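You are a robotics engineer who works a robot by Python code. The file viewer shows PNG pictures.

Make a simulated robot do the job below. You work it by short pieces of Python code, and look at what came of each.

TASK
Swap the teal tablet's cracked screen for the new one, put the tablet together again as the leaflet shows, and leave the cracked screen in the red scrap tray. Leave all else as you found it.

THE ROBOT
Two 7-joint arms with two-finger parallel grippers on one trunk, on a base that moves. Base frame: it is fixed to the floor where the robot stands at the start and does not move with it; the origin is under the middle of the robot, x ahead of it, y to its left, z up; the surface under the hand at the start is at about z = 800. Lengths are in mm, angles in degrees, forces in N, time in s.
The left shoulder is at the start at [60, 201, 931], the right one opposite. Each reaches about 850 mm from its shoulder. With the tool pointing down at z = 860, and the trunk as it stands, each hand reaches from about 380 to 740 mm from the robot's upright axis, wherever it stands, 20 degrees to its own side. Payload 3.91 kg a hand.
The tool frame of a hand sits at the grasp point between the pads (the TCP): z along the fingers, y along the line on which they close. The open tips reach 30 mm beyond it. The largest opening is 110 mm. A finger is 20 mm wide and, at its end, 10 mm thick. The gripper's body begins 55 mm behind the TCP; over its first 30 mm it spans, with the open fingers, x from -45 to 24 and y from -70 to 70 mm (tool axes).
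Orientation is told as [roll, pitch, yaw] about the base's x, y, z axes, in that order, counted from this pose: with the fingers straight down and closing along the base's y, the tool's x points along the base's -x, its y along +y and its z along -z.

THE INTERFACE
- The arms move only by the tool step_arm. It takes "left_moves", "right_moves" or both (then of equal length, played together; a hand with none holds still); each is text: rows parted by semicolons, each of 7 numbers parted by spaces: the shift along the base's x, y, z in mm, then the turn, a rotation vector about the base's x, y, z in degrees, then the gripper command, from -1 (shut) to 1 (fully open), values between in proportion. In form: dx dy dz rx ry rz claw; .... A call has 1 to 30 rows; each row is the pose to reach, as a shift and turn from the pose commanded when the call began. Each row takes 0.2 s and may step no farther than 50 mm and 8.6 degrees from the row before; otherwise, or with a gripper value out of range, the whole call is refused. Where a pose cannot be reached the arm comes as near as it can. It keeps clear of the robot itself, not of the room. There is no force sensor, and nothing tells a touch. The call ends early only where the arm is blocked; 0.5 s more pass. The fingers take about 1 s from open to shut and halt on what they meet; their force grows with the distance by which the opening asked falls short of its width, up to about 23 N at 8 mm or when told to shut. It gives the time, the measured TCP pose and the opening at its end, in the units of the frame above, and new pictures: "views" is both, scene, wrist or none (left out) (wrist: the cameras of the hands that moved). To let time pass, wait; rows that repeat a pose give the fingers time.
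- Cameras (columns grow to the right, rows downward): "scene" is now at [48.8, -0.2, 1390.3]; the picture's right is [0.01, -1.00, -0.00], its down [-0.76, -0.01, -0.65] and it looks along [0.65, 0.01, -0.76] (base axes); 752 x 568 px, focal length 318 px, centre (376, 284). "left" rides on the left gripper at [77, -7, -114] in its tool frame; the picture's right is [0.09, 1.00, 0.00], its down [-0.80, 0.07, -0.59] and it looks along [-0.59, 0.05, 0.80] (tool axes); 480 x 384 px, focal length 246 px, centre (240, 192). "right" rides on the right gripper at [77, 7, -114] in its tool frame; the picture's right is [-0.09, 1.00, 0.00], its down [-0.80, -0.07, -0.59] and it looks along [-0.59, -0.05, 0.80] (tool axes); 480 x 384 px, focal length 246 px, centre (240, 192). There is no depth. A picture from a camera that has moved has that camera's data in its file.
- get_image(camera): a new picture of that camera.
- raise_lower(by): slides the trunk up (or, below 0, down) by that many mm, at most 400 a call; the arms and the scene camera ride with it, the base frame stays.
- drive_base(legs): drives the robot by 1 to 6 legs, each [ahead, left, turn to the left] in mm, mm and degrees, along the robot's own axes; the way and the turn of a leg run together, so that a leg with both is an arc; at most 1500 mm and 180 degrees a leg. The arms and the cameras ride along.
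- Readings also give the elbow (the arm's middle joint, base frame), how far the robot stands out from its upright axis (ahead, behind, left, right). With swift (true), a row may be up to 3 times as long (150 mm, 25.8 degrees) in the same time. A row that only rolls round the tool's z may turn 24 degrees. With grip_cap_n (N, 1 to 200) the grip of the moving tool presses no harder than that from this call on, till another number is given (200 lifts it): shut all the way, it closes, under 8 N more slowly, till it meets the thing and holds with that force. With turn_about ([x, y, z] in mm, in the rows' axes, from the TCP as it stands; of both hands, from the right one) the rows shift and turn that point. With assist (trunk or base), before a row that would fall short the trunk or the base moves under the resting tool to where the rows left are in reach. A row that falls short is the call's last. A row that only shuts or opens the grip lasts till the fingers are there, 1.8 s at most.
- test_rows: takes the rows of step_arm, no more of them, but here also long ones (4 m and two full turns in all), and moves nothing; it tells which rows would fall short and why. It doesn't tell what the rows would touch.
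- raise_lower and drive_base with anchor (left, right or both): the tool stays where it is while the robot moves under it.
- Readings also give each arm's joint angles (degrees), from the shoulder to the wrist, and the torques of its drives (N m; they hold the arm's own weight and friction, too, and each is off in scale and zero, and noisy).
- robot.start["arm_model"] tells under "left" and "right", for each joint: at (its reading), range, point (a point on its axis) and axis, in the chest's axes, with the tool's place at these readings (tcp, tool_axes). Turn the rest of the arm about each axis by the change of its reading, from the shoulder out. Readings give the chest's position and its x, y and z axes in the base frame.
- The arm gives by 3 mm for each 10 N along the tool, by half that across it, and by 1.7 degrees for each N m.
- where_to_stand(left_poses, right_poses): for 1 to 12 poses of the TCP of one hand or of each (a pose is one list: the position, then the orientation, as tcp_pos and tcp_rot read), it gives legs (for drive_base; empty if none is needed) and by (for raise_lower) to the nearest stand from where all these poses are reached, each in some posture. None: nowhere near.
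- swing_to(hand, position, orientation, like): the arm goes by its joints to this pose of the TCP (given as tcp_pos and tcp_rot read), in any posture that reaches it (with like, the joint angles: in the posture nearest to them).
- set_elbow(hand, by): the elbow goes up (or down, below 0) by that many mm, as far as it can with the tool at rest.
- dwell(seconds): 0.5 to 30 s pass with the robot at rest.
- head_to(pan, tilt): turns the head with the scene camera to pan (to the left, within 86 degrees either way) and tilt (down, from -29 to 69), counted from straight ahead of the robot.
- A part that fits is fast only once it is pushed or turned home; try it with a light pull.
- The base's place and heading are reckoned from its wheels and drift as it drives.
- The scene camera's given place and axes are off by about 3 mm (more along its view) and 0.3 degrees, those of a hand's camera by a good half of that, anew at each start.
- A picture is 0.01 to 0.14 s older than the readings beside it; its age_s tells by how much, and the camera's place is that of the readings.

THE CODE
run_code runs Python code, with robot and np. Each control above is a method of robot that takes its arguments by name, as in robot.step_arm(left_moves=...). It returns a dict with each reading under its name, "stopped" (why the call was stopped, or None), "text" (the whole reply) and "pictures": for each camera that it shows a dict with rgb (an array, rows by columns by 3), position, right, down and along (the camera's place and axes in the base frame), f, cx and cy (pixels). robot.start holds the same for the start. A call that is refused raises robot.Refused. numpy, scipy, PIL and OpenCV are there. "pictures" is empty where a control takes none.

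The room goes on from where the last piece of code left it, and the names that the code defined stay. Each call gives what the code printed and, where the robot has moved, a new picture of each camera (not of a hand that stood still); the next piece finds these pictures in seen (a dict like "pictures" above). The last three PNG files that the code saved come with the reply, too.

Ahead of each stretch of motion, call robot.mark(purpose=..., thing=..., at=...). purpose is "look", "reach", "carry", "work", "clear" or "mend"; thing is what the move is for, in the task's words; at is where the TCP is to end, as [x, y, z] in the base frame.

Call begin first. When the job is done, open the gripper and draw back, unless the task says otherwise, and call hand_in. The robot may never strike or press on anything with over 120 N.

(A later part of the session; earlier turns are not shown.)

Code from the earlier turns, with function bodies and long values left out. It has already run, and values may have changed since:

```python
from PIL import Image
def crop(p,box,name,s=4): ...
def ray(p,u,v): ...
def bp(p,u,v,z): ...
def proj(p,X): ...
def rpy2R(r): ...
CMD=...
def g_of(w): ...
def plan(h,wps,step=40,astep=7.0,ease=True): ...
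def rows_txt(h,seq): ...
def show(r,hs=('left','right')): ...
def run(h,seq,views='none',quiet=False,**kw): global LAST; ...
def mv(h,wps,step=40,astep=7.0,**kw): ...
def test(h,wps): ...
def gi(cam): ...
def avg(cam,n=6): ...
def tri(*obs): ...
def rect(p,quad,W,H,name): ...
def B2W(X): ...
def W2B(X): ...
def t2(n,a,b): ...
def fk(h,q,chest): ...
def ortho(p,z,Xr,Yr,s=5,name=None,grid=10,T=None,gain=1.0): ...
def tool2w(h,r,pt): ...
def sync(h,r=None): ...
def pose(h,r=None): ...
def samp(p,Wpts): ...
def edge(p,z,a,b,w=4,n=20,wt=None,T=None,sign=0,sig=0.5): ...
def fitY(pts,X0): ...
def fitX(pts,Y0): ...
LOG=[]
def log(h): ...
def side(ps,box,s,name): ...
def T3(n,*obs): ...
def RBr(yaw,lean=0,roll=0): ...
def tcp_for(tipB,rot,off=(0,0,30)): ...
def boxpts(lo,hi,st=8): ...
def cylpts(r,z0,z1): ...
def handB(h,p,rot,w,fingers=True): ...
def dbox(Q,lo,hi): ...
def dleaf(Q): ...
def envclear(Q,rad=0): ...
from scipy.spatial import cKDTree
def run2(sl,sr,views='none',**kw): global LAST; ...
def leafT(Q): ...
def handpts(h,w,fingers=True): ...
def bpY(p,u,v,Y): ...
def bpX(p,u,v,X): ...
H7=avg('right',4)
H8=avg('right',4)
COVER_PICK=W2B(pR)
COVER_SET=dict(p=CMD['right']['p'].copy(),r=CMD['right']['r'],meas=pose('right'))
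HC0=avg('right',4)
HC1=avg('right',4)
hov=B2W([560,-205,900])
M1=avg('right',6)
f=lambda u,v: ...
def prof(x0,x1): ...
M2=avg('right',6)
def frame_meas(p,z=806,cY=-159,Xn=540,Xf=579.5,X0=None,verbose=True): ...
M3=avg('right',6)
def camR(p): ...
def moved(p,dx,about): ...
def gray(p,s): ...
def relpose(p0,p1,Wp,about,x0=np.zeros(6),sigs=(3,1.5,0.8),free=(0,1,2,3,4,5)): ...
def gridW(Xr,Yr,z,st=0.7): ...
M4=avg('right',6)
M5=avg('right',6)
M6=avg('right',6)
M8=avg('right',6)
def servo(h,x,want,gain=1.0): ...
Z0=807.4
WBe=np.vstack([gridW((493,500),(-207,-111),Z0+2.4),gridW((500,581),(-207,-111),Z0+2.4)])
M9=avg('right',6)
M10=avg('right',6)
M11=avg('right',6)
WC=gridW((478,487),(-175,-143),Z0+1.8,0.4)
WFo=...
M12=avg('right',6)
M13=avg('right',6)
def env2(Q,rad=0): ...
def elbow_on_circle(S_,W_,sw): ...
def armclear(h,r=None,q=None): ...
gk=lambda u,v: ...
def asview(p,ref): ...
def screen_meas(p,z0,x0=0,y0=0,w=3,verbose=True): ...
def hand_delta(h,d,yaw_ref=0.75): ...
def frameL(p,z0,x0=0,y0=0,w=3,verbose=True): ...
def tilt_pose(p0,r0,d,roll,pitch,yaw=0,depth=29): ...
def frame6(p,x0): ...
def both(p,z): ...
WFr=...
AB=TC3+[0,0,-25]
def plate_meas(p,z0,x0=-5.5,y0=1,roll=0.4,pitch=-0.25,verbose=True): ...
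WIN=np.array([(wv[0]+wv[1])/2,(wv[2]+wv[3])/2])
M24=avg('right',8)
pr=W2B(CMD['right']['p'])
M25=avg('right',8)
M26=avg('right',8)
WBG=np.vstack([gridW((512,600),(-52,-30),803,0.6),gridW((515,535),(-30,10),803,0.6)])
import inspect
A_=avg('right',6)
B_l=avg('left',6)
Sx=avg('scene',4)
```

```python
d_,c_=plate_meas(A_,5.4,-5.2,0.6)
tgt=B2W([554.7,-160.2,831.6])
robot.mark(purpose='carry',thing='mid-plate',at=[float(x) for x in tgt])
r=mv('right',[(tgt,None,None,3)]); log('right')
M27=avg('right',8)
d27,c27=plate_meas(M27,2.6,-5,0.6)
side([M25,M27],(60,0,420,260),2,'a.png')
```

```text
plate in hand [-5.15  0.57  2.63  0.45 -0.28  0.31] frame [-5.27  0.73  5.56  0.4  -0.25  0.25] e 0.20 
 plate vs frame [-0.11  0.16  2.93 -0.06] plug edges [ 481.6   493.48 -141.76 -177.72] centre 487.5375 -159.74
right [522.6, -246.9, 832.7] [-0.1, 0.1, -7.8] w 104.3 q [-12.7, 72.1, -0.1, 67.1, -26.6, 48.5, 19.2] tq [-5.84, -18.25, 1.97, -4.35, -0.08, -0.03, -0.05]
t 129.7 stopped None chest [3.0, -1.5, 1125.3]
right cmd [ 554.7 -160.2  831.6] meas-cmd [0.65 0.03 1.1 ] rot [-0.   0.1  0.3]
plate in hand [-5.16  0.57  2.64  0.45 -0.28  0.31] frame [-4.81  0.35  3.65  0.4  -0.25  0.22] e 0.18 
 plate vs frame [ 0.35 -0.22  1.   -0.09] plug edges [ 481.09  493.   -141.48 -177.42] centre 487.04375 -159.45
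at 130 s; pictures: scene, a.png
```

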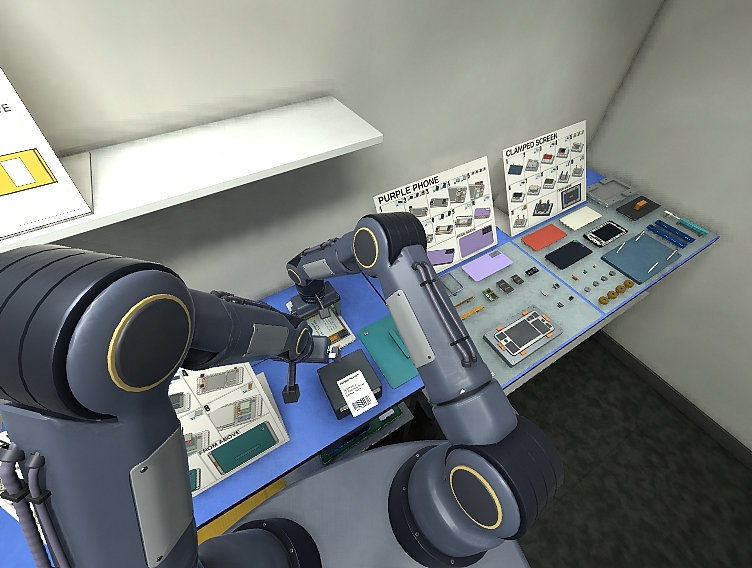

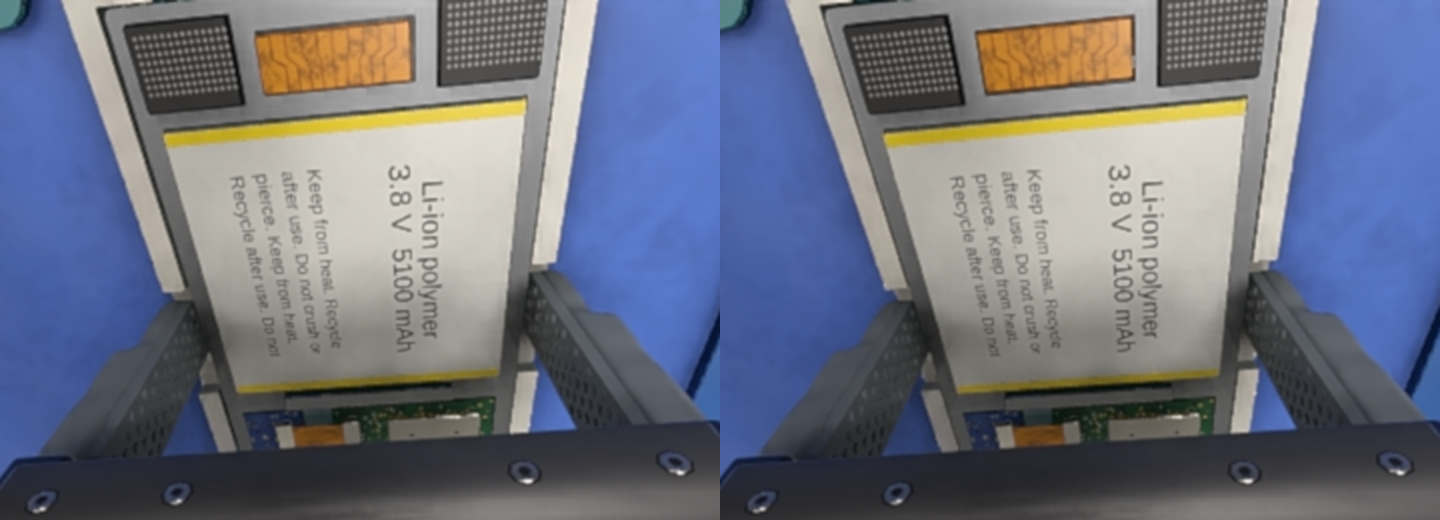

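```python
print('WIN',WIN)
for n_ in ['22','23','24','25','26','27']: print(n_,globals()['d'+n_][[0,1,2,5]],globals()['c'+n_])
for l_ in LOG[-7:]: print(l_)
side([M24,M25,M27],(170,0,290,70),4,'a.png')
xf,e=relpose(M3,M27,WFr,AB,[-4.8,0.35,3.6,0.4,-0.25,0.22],sigs=(1.2,.8));print(xf,e)
xf,e=relpose(M3,M25,WFr,AB,[-4.8,0.35,2.6,0.4,-0.25,0.22],sigs=(1.2,.8));print(xf,e)
```

```text
WIN [ 487.59 -159.42]
22 [-1.02  0.99 11.27  0.02] [ 488.34 -159.63]
23 [ 0.09 -0.64  4.42  0.14] [ 487.71 -158.7 ]
24 [ 0.6   0.09  1.33 -0.02] [ 487.27 -159.66]
25 [-0.01  0.39  0.   -0.08] [ 487.51 -159.86]
26 [-0.12  0.16  2.93 -0.06] [ 487.54 -159.74]
27 [ 0.35 -0.22  1.   -0.09] [ 487.04 -159.45]
('right', array([-0.83,  1.34,  0.69]), array([0.  , 0.  , 0.03]))
('right', array([0.14, 0.84, 1.1 ]), array([0. , 0. , 0.2]))
('right', array([0.33, 0.25, 1.9 ]), array([ 0.1, -0.1,  0.2]))
('right', array([-0.6 ,  0.26,  0.4 ]), array([-0.1,  0.1,  0.3]))
('right', array([0.15, 0.66, 6.7 ]), array([0.1, 0. , 0.2]))
('right', array([-1.08,  1.37,  0.6 ]), array([-0. ,  0.2,  0.3]))
('right', array([0.65, 0.03, 1.1 ]), array([-0. ,  0.1,  0.3]))
[-4.71  0.43  3.17  0.26  0.44  0.22] 0.16453729202101608
[-5.14  1.12  2.17  0.11  0.42  0.23] 0.18708185659372248
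at 130 s; pictures: a.png
```

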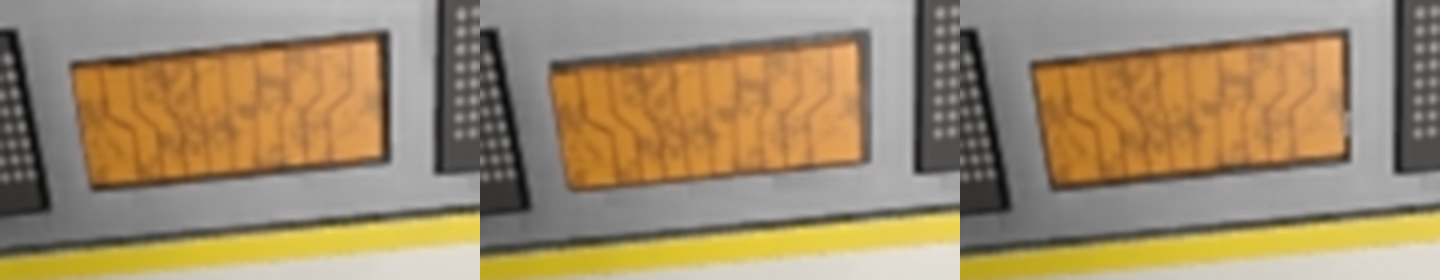

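```python
tgt=B2W([554.4,-160.1,824.5])
robot.mark(purpose='work',thing='mid-plate',at=[float(x) for x in tgt])
r=mv('right',[(tgt,None,None,4)]); log('right')
M28=avg('right',8)
d28,c28=plate_meas(M28,2.6,-5,0.6)
side([M25,M28],(60,0,420,260),2,'a.png')
```

```text
right [522.9, -246.8, 832.3] [0.0, 0.1, -7.8] w 104.3 q [-12.6, 72.4, 0.0, 66.7, -26.6, 48.5, 19.0] tq [-3.61, -9.42, 0.95, -1.86, 0.02, -0.57, -0.04]
t 130.8 stopped None chest [1.4, -0.6, 1126.0]
right cmd [ 554.4 -160.1  824.5] meas-cmd [1.23 0.08 7.8 ] rot [0.1 0.1 0.3]
plate in hand [-5.17  0.57  2.63  0.45 -0.28  0.31] frame [-4.52  0.07  2.56  0.4  -0.25  0.21] e 0.19 
 plate vs frame [ 0.64 -0.5  -0.06 -0.1 ] plug edges [ 481.04  492.94 -141.22 -177.08] centre 486.9875 -159.14999999999998
at 131 s; pictures: scene, a.png
```

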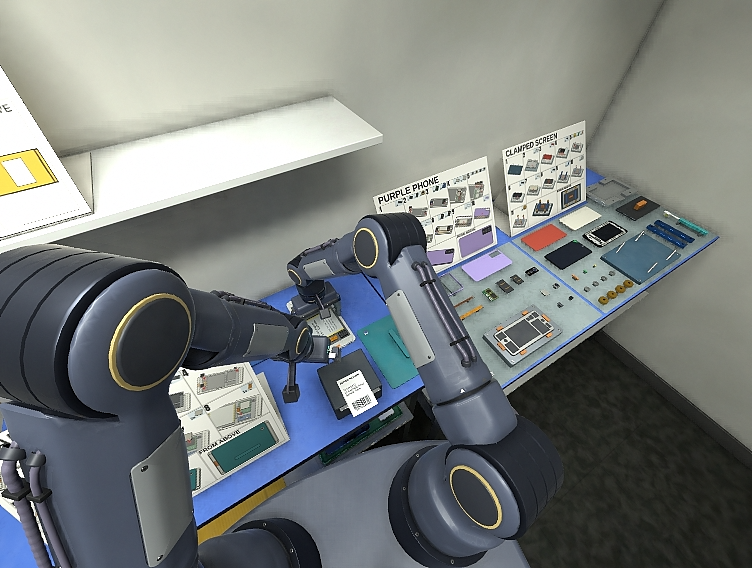

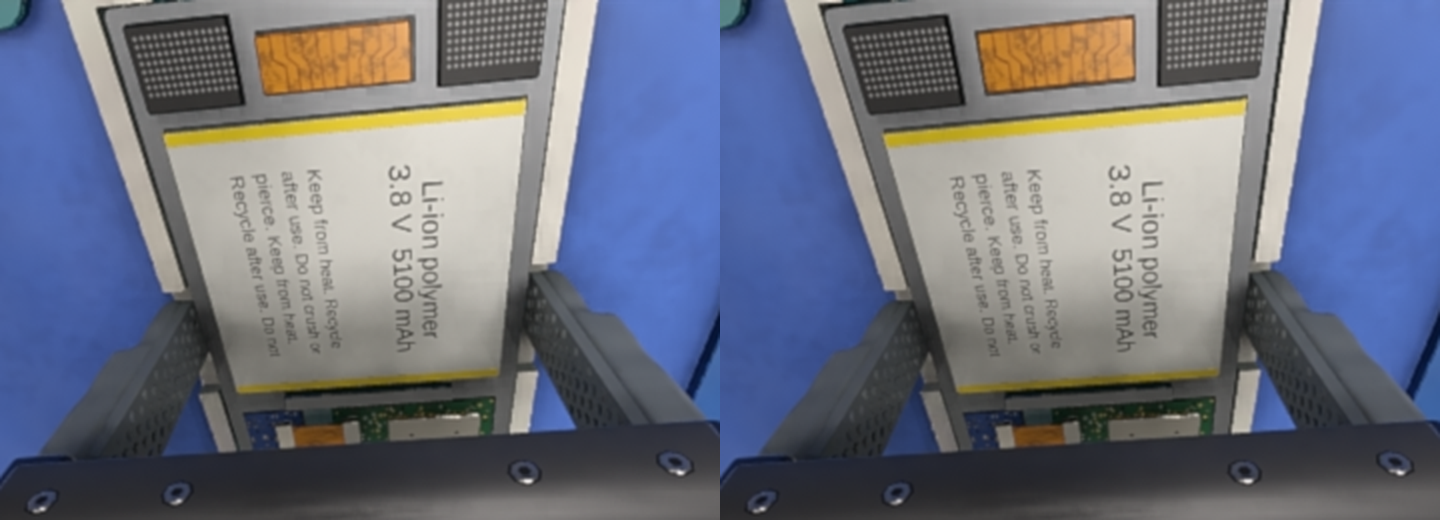

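```python
print('hov',hov)
for n_ in ['M1','M2','M3','M28','HC0','HC1','H6','H7','H8','H9']:
    p=globals()[n_]; print(n_,W2B(p['position']),W2B(p['along']))
print(COVER_SET,COVER_PICK)
side([M1,M2],(0,0,480,384),1.5,'a.png'); side([HC0,HC1],(0,0,480,384),1.5,'b.png'); side([H7,H8],(0,0,480,384),1.5,'c.png')
```

```text
hov [ 520.02 -291.9   900.  ]
M1 [ 484.22 -198.84 1013.2 ] [ 0.59 -0.05 -0.81]
M2 [ 480.86 -152.48  961.8 ] [ 0.59 -0.05 -0.81]
M3 [ 479.91 -153.45  945.6 ] [ 0.6  -0.05 -0.8 ]
M28 [ 476.16 -155.98  948.5 ] [ 0.59 -0.04 -0.8 ]
HC0 [ 324.73 -299.33  971.1 ] [ 0.19 -0.05 -0.98]
HC1 [ 325.28 -298.33  972.2 ] [ 0.19 -0.05 -0.98]
H6 [ 509.22 -174.33  979.5 ] [ 0.2  -0.05 -0.98]
H7 [ 507.15 -175.27  979.1 ] [ 0.2  -0.05 -0.98]
H8 [ 508.04 -177.66  984.6 ] [ 0.2  -0.05 -0.98]
H9 [ 323.75 -298.27  982.2 ] [ 0.2  -0.05 -0.98]
{'p': array([ 292.63, -357.38,  836.  ]), 'r': Rotation.from_matrix(array([[ 0.89,  0.17,  0.42],
                            [-0.15,  0.99, -0.07],
                            [-0.42,  0.  ,  0.91]])), 'meas': (array([ 347.3 , -304.79,  834.7 ]), array([ 0.3, 25.2, -0.4]), 13.0)} [ 530.12 -182.54  841.12]
at 131 s; pictures: a.png, b.png, c.png
```

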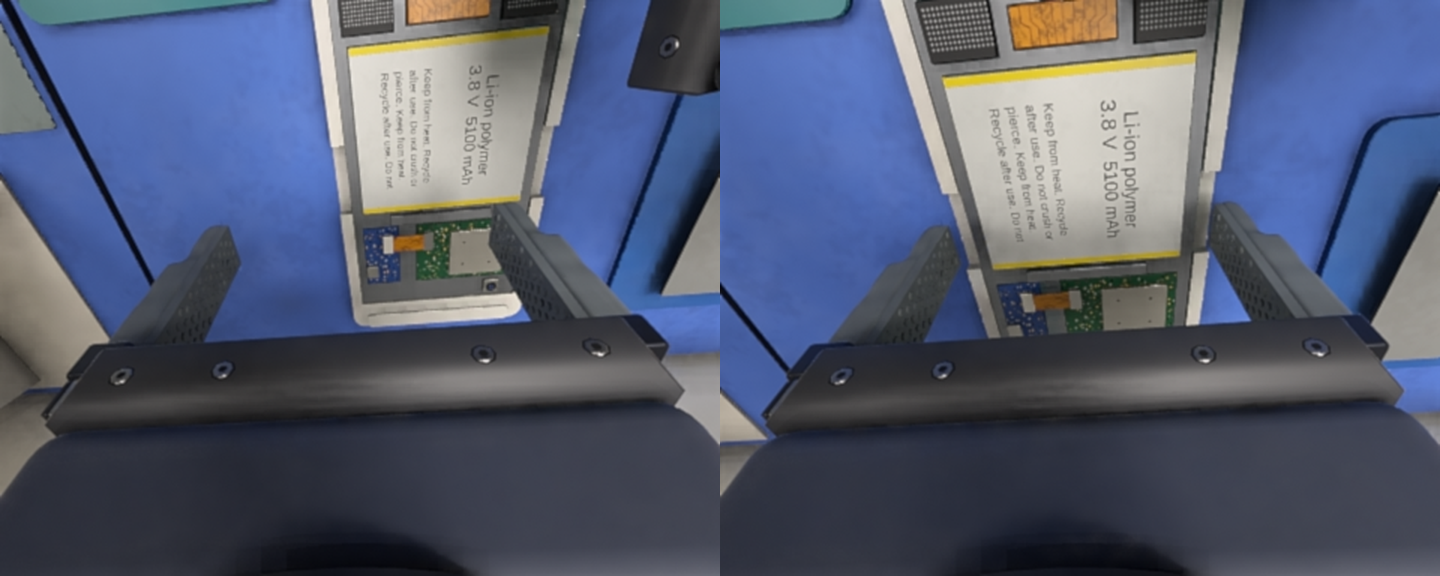

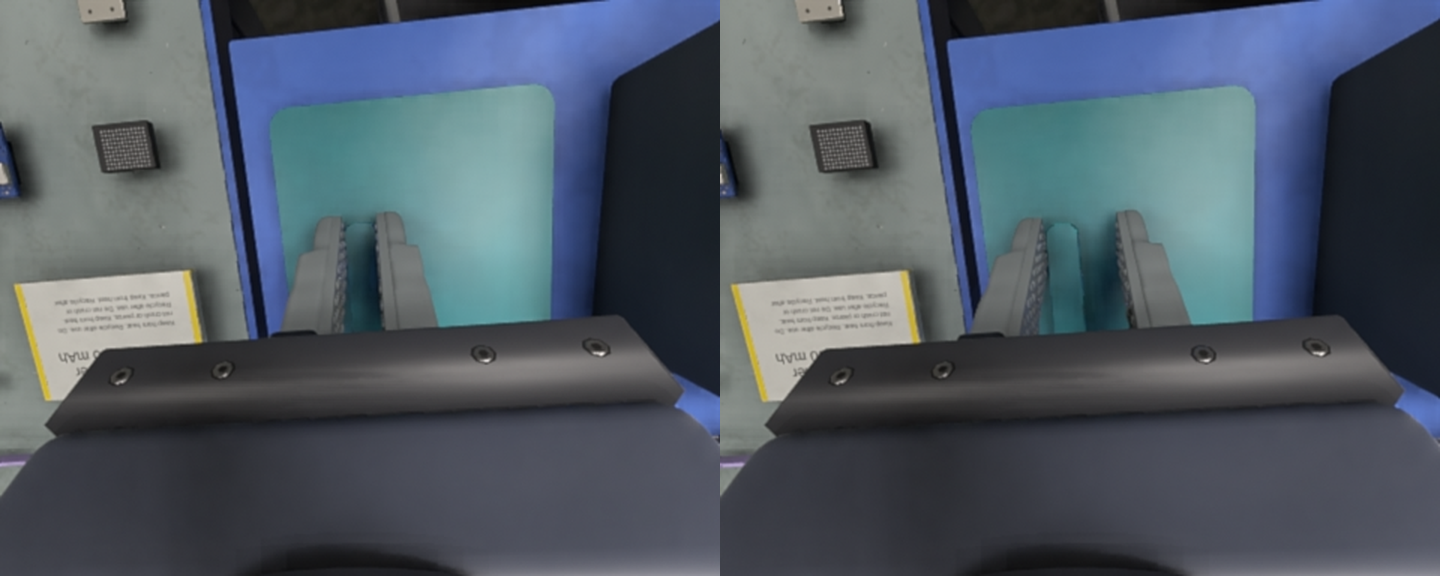

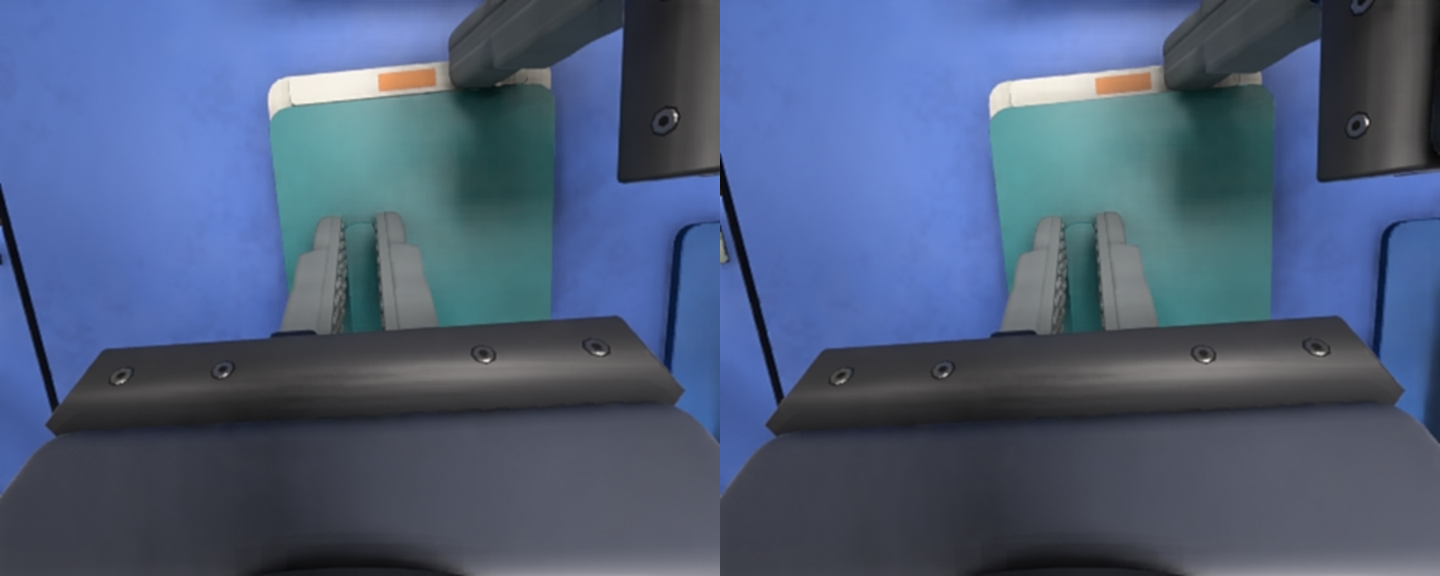

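```python
rotC=RBr(-0.6,-25)
r_now=CMD['right']['r']
up1=B2W([554.6,-160.1,850]); look=B2W([535,-185,895]); rlook=RBr(0.5,-8)
mid1=B2W([440,-275,895]); hovC=B2W([366,-306,868]); gC=B2W([366,-306,836])
W_=[(up1,r_now,1),(look,rlook,g_of(90)),(mid1,RBr(-0.3,-20),g_of(50)),(hovC,rotC,g_of(36)),(gC,rotC,g_of(36))]
print(test('right',W_))
LH=cKDTree(handB('left',CMD['left']['p'],CMD['left']['r'],110))
for p_,r_,g_ in plan('right',W_,step=25):
    Q=handB('right',p_,r_,(g_+1)*55); print(W2B(p_).round(),env2(Q),'left',LH.query(Q)[0].min().round())
print(armclear('right'),armclear('left'))
```

```text
every row is in reach
[ 554. -160.  837.] {'leaf': 159, 'printer': 86, 'shelf': 198, 'wall': 132, 'purple': 156} left 73.0
[ 555. -160.  850.] {'leaf': 156, 'printer': 95, 'shelf': 185, 'wall': 131, 'purple': 153} left 68.0
[ 548. -168.  865.] {'leaf': 158, 'printer': 109, 'shelf': 169, 'wall': 126, 'purple': 148} left 67.0
[ 542. -177.  880.] {'leaf': 161, 'printer': 125, 'shelf': 153, 'wall': 121, 'purple': 140} left 71.0
[ 535. -185.  895.] {'leaf': 165, 'printer': 127, 'shelf': 136, 'wall': 116, 'purple': 133} left 73.0
[ 519. -200.  895.] {'leaf': 176, 'printer': 111, 'shelf': 137, 'wall': 123, 'purple': 122} left 71.0
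[ 503. -215.  895.] {'leaf': 189, 'printer': 94, 'shelf': 138, 'wall': 131, 'purple': 112} left 70.0
[ 487. -230.  895.] {'leaf': 200, 'printer': 77, 'shelf': 140, 'wall': 138, 'purple': 105} left 73.0
[ 472. -245.  895.] {'leaf': 213, 'printer': 61, 'shelf': 142, 'wall': 146, 'purple': 101} left 80.0
[ 456. -260.  895.] {'leaf': 226, 'printer': 48, 'shelf': 145, 'wall': 154, 'purple': 100} left 90.0
[ 440. -275.  895.] {'leaf': 240, 'printer': 47, 'shelf': 149, 'wall': 162, 'purple': 103} left 95.0
[ 422. -283.  888.] {'leaf': 247, 'printer': 44, 'shelf': 161, 'wall': 175, 'purple': 111} left 88.0
[ 403. -290.  881.] {'leaf': 254, 'printer': 50, 'shelf': 173, 'wall': 189, 'purple': 119} left 85.0
[ 384. -298.  875.] {'leaf': 262, 'printer': 55, 'shelf': 186, 'wall': 203, 'purple': 129} left 86.0
[ 366. -306.  868.] {'leaf': 270, 'printer': 48, 'shelf': 199, 'wall': 217, 'purple': 139} left 91.0
[ 366. -306.  852.] {'leaf': 270, 'printer': 40, 'shelf': 213, 'wall': 217, 'purple': 131} left 92.0
[ 366. -306.  836.] {'leaf': 270, 'printer': 35, 'shelf': 228, 'wall': 217, 'purple': 122} left 93.0
('elbow', array([ 335., -239., 1246.]), 'wrist', array([ 554., -158., 1040.]), {'leaf': 157, 'printer': 176, 'shelf': 117, 'wall': 130}) ('elbow', array([ 221.,   62., 1416.]), 'wrist', array([ 340.,  -41., 1147.]), {'leaf': 119, 'printer': 218, 'shelf': 184, 'wall': 344})
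at 131 s; pictures: scene
```

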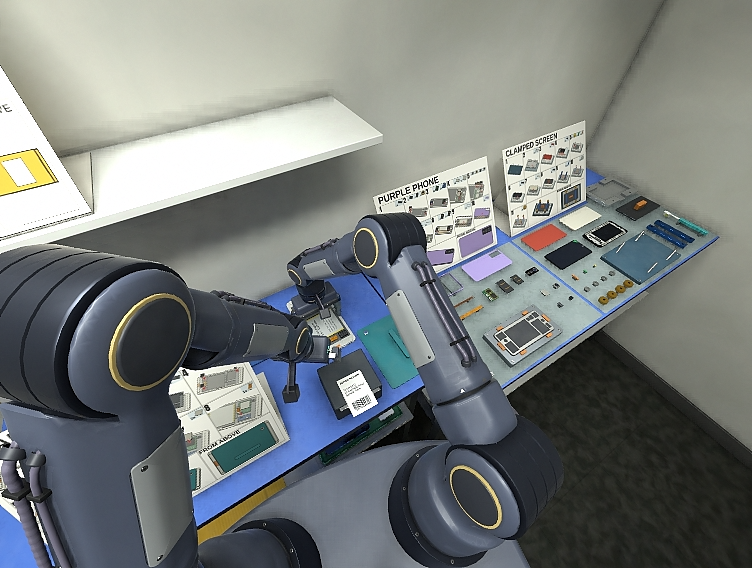

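```python
look=B2W([550,-177,900])
robot.mark(purpose='clear',thing='mid-plate',at=[float(x) for x in look])
p_=B2W([554.9,-160.1,831.5])
r=mv('right',[(p_,None,None,2),(None,None,1.0,1),(B2W([555,-160.1,838]),None,None,1),(B2W([554.6,-161,855]),None,None,1),(look,RBr(0.6,0),None,2)]); log('right')
M29=avg('right',8); K7=avg('left',6)
crop(M29,(100,0,420,240),'a.png',4)
Ia=ortho(M1,808,(470,680),(-230,-90),s=4,name='b.png',grid=0); Ib=ortho(M29,808,(470,680),(-230,-90),s=4,name='b.png',grid=0)
o=Image.new('RGB',(Ia.width*2,Ia.height)); o.paste(Ia,(0,0)); o.paste(Ib,(Ia.width,0)); o.save('b.png')
crop(K7,(150,90,330,240),'c.png',5)
```

```text
right [512.5, -262.5, 900.4] [-0.1, -0.3, -8.3] w 109.8 q [-13.1, 62.5, 0.3, 72.0, -25.5, 52.6, 17.9] tq [-5.95, -16.15, 2.36, -4.75, 0.03, 0.06, -0.08]
t 133.1 stopped None chest [2.7, -0.4, 1125.7]
right cmd [ 550. -177.  900.] meas-cmd [-2.12 -0.18  0.4 ] rot [-0.1 -0.3  0.3]
at 133 s; pictures: scene, right, a.png, b.png, c.png
```

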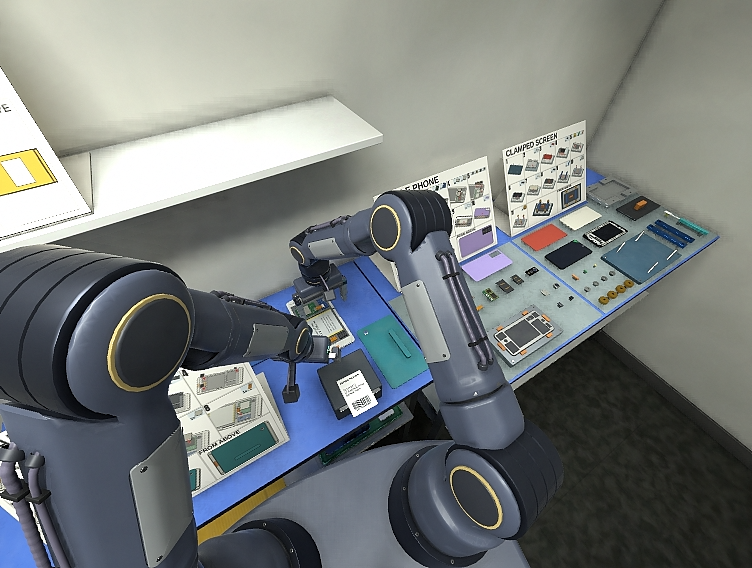

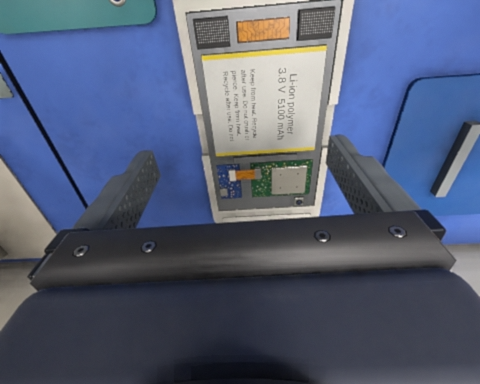

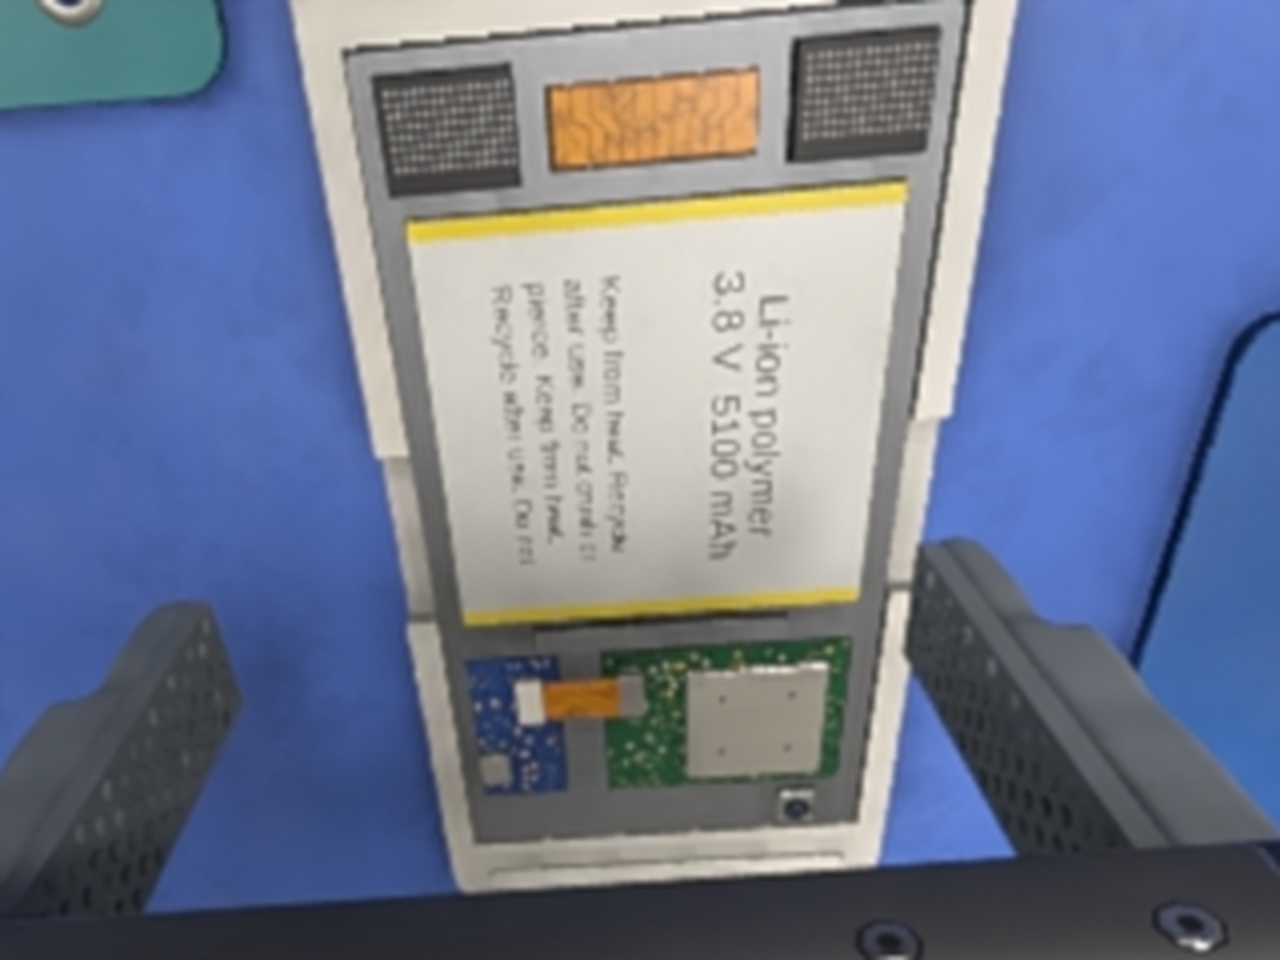

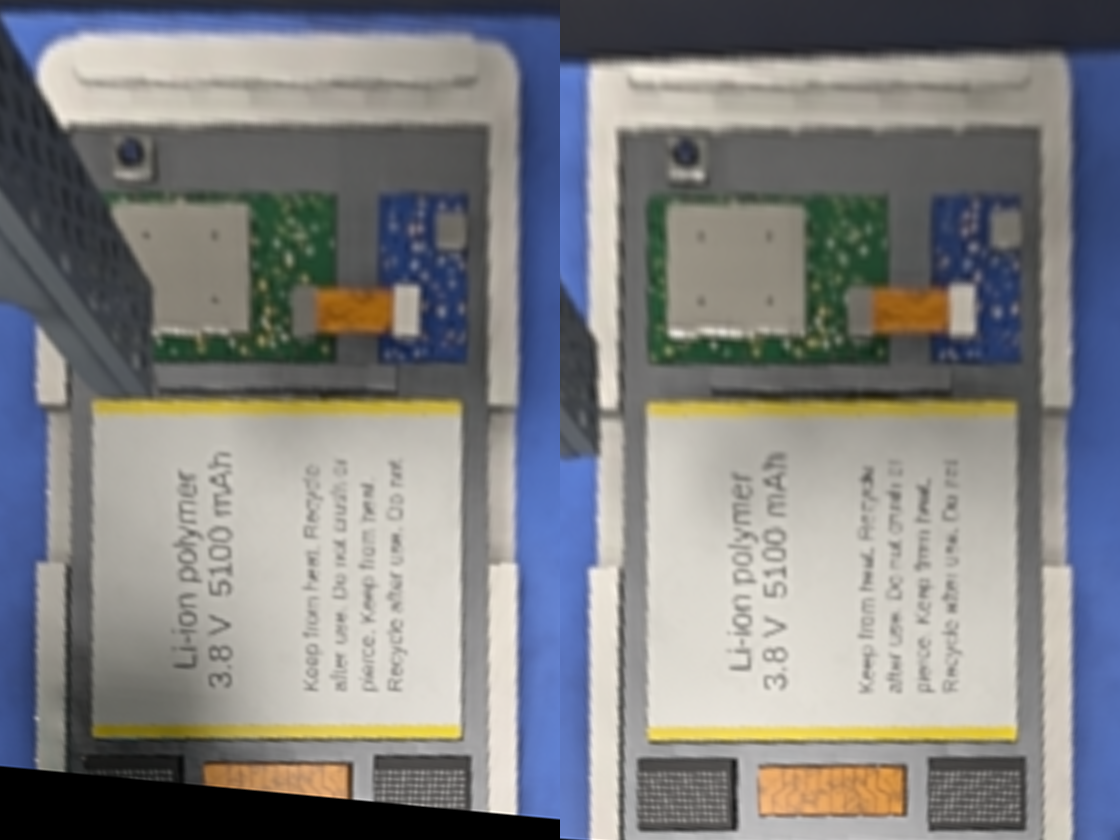

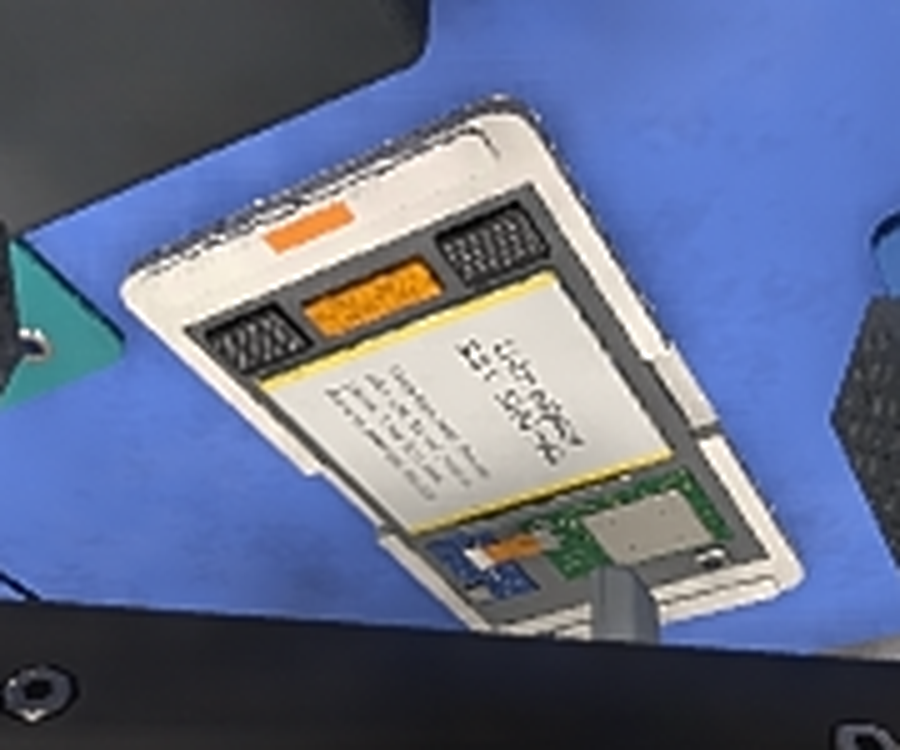

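```python
robot.mark(purpose='reach',thing='back cover',at=[float(x) for x in gC])
hovC=B2W([366,-306,860])
r=mv('right',[(B2W([440,-275,897]),RBr(-0.3,-18),g_of(55)),(B2W([385,-302,880]),RBr(-0.6,-24),g_of(38)),(hovC,rotC,g_of(34),2)]); log('right')
C1=avg('right',8)
print(armclear('right'))
crop(C1,(0,0,480,384),'a.png',2)
Ia=ortho(HC1,804,(260,420),(-360,-200),s=4,name='b.png',grid=10); Ib=ortho(C1,804,(260,420),(-360,-200),s=4,name='b.png',grid=10)
o=Image.new('RGB',(Ia.width*2,Ia.height)); o.paste(Ia,(0,0)); o.paste(Ib,(Ia.width,0)); o.save('b.png')
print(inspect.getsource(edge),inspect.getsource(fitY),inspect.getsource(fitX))
```

```text
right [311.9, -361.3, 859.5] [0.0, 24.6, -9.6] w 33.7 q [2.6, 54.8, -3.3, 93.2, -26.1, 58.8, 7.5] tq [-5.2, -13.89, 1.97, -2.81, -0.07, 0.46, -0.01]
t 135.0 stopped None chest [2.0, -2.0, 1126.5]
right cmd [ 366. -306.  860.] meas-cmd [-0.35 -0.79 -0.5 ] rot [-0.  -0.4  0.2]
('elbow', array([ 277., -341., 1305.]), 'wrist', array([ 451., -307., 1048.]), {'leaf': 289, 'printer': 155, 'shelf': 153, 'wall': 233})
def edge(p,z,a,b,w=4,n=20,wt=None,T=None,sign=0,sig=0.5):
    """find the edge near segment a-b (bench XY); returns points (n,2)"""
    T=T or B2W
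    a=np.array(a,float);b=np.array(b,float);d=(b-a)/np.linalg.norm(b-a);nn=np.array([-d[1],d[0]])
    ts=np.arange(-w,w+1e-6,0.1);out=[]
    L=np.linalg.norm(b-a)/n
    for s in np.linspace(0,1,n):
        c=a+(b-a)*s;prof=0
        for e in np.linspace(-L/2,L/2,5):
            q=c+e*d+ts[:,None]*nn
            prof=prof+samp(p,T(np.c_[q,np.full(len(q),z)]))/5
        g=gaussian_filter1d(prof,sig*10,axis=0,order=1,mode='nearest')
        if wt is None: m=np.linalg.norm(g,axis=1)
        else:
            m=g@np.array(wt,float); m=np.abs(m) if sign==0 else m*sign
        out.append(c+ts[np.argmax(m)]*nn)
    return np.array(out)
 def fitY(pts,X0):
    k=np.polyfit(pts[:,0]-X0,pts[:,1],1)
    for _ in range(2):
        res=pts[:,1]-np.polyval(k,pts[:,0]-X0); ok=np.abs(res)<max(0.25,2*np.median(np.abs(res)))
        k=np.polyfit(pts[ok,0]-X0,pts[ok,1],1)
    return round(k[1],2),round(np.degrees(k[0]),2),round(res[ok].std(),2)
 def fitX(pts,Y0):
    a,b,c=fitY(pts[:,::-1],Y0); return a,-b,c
at 135 s; pictures: scene, right, a.png, b.png
```

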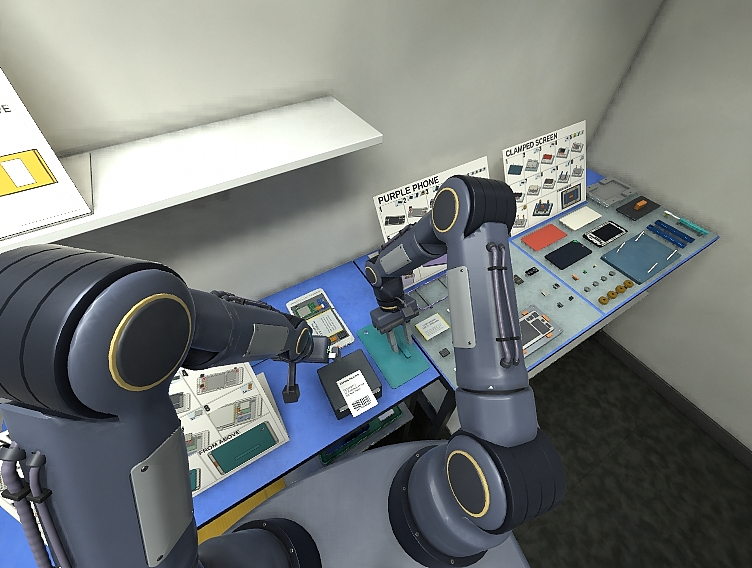

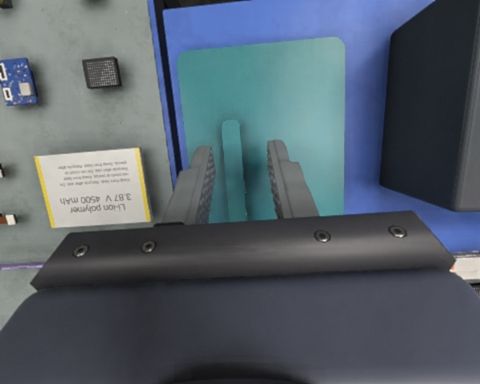

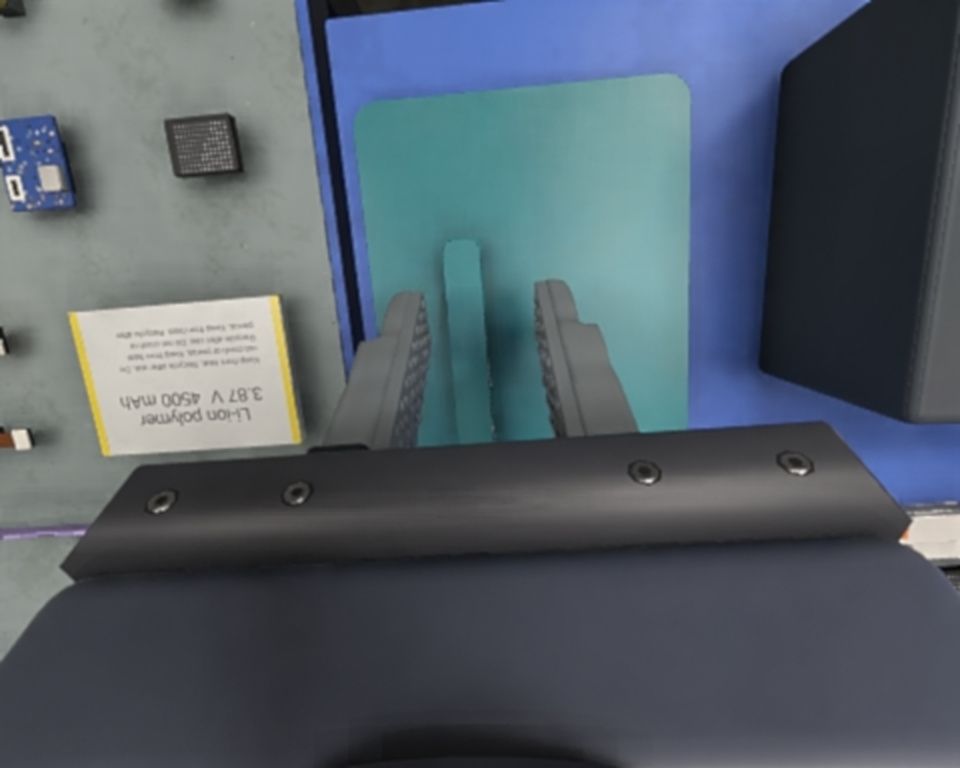

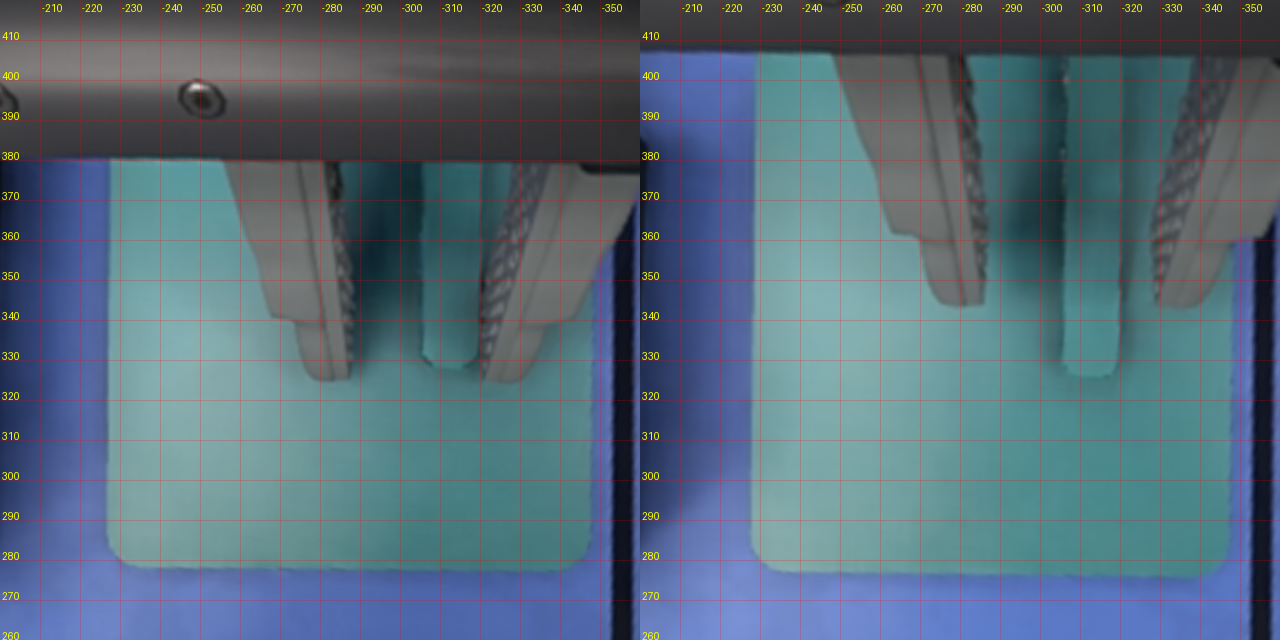

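```python
def cover_meas(p,z,Xn,cY,Xmax=None,Wtrue=120.8,verbose=True,w=4):
    cam=W2B(p['position']); Xmax=Xmax or Xn+55
    wt=(0,1,-1)
    L=fitY(edge(p,z,(Xn+12,cY+60.4),(Xmax,cY+60.4),w=w,wt=wt,n=24),Xn+30)
    Rr=fitY(edge(p,z,(Xn+12,cY-60.4),(Xmax,cY-60.4),w=w,wt=wt,n=24),Xn+30)
    N=fitX(edge(p,z,(Xn,cY-48),(Xn,cY+48),w=w,wt=(-1,1,0),n=30),cY)
    W=L[0]-Rr[0]; k=Wtrue/W; zt=cam[2]-(cam[2]-z)*k
    c=cam[1]+((L[0]+Rr[0])/2-cam[1])*k; xn=cam[0]+(N[0]-cam[0])*k
    if verbose: print('L',L,'R',Rr,'N',N,'W %.2f'%W,'| top z %.2f'%zt,'centre Y %.2f'%c,'near X %.2f'%xn,' rel cam',np.round([xn-cam[0],c-cam[1],zt-cam[2]],2))
    return np.array([xn,c,zt,(L[1]+Rr[1])/2,N[1]])
for n_,a_ in [('HC0',(804,278,-281,345)),('HC1',(804,278,-287,345)),('C1',(804,276.5,-287.5,360)),('H7',(810.5,461,-158,530)),('H8',(815.5,461,-160,530)),('H9',(814,277,-280,345))]:
    print(n_,end=' '); cover_meas(globals()[n_],*a_)
for p,z_ in((C1,812.5),):
    l=fitY(edge(p,z_,(333,-304.5),(390,-304.5),w=2.5),355); r_=fitY(edge(p,z_,(333,-318.5),(390,-318.5),w=2.5),355); print('rib',l,r_,(l[0]+r_[0])/2)
print(pose('right'))
ortho(C1,812.5,(310,410),(-345,-275),s=8,name='a.png',grid=5,gain=1.4)
ortho(H7,809,(440,540),(-230,-90),s=7,name='b.png',grid=5)
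```

```text
HC0 L (np.float64(-220.66), np.float64(-0.09), np.float64(0.05)) R (np.float64(-340.9), np.float64(-0.58), np.float64(0.04)) N (np.float64(277.88), np.float64(-0.36), np.float64(0.07)) W 120.24 | top z 803.22 centre Y -280.69 near X 277.66  rel cam [ -47.07   18.64 -167.88]
HC1 L (np.float64(-226.71), np.float64(-0.43), np.float64(0.05)) R (np.float64(-348.02), np.float64(-0.45), np.float64(0.03)) N (np.float64(277.44), np.float64(-0.42), np.float64(0.07)) W 121.31 | top z 804.71 centre Y -287.41 near X 277.64  rel cam [ -47.64   10.92 -167.49]
C1 L (np.float64(-227.73), np.float64(-0.59), np.float64(0.04)) R (np.float64(-347.8), np.float64(-0.73), np.float64(0.03)) N (np.float64(276.2), np.float64(-0.62), np.float64(0.07)) W 120.07 | top z 802.84 centre Y -287.69 near X 275.80  rel cam [ -65.65   12.28 -192.26]
H7 L (np.float64(-96.71), np.float64(-0.42), np.float64(0.05)) R (np.float64(-218.14), np.float64(-0.42), np.float64(0.05)) N (np.float64(460.11), np.float64(-0.48), np.float64(0.09)) W 121.43 | top z 811.37 centre Y -157.52 near X 460.35  rel cam [ -46.79   17.75 -167.73]
H8 L (np.float64(-98.07), np.float64(-0.19), np.float64(0.05)) R (np.float64(-219.69), np.float64(-0.69), np.float64(0.05)) N (np.float64(461.47), np.float64(-0.49), np.float64(0.16)) W 121.62 | top z 816.64 centre Y -159.01 near X 461.78  rel cam [ -46.26   18.65 -167.96]
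H9 L (np.float64(-219.12), np.float64(-0.11), np.float64(0.05)) R (np.float64(-340.37), np.float64(-0.51), np.float64(0.07)) N (np.float64(276.93), np.float64(-0.37), np.float64(0.07)) W 121.25 | top z 814.62 centre Y -279.81 near X 277.10  rel cam [ -46.65   18.46 -167.58]
rib (np.float64(-305.89), np.float64(-0.67), np.float64(0.12)) (np.float64(-319.15), np.float64(-0.96), np.float64(0.1)) -312.52
(array([ 365.65, -306.79,  859.5 ]), array([ 0. , 24.6, -0.4]), 33.7)
at 135 s; pictures: a.png, b.png
```

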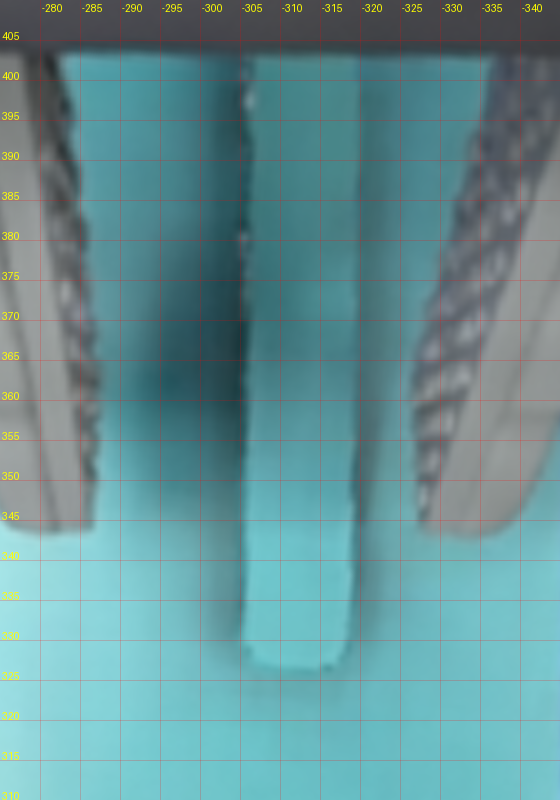

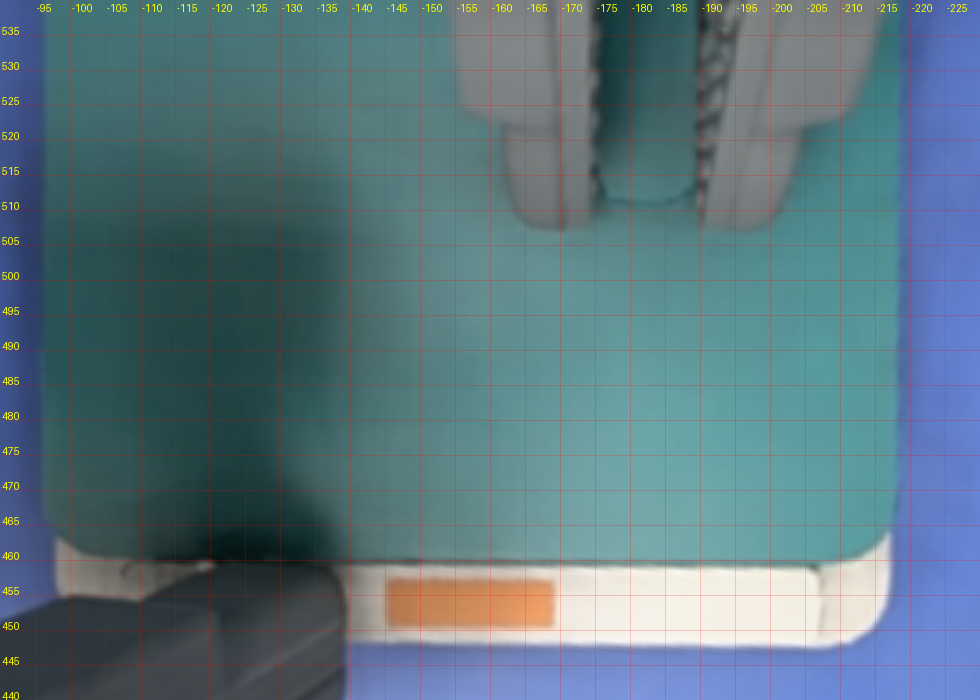

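```python
rotC=RBr(-0.8,-25.2)
gC=B2W([366,-312.2,835.4])
robot.mark(purpose='reach',thing='back cover',at=[float(x) for x in gC])
r=mv('right',[(B2W([366,-311.5,848]),rotC,g_of(30),1),(gC,rotC,g_of(26),2)]); log('right')
C2=avg('right',6)
m2=cover_meas(C2,803,276,-287.5,350)
crop(C2,(140,0,400,240),'a.png',3)
```

```text
right [312.4, -367.8, 837.3] [0.5, 25.2, -9.9] w 24.0 q [4.1, 58.1, -3.8, 91.2, -26.3, 57.4, 6.8] tq [-5.42, -15.34, 1.64, -2.49, -0.02, 0.42, -0.08]
t 135.9 stopped None chest [2.1, -1.9, 1126.3]
right cmd [ 366.  -312.2  835.4] meas-cmd [ 1.19 -0.92  1.9 ] rot [ 0.45 -0.01 -0.11]
L (np.float64(-229.37), np.float64(-0.48), np.float64(0.04)) R (np.float64(-350.04), np.float64(-0.66), np.float64(0.04)) N (np.float64(276.82), np.float64(-0.49), np.float64(0.06)) W 120.67 | top z 802.82 centre Y -289.69 near X 276.75  rel cam [ -67.42   17.64 -170.78]
at 136 s; pictures: scene, right, a.png
```

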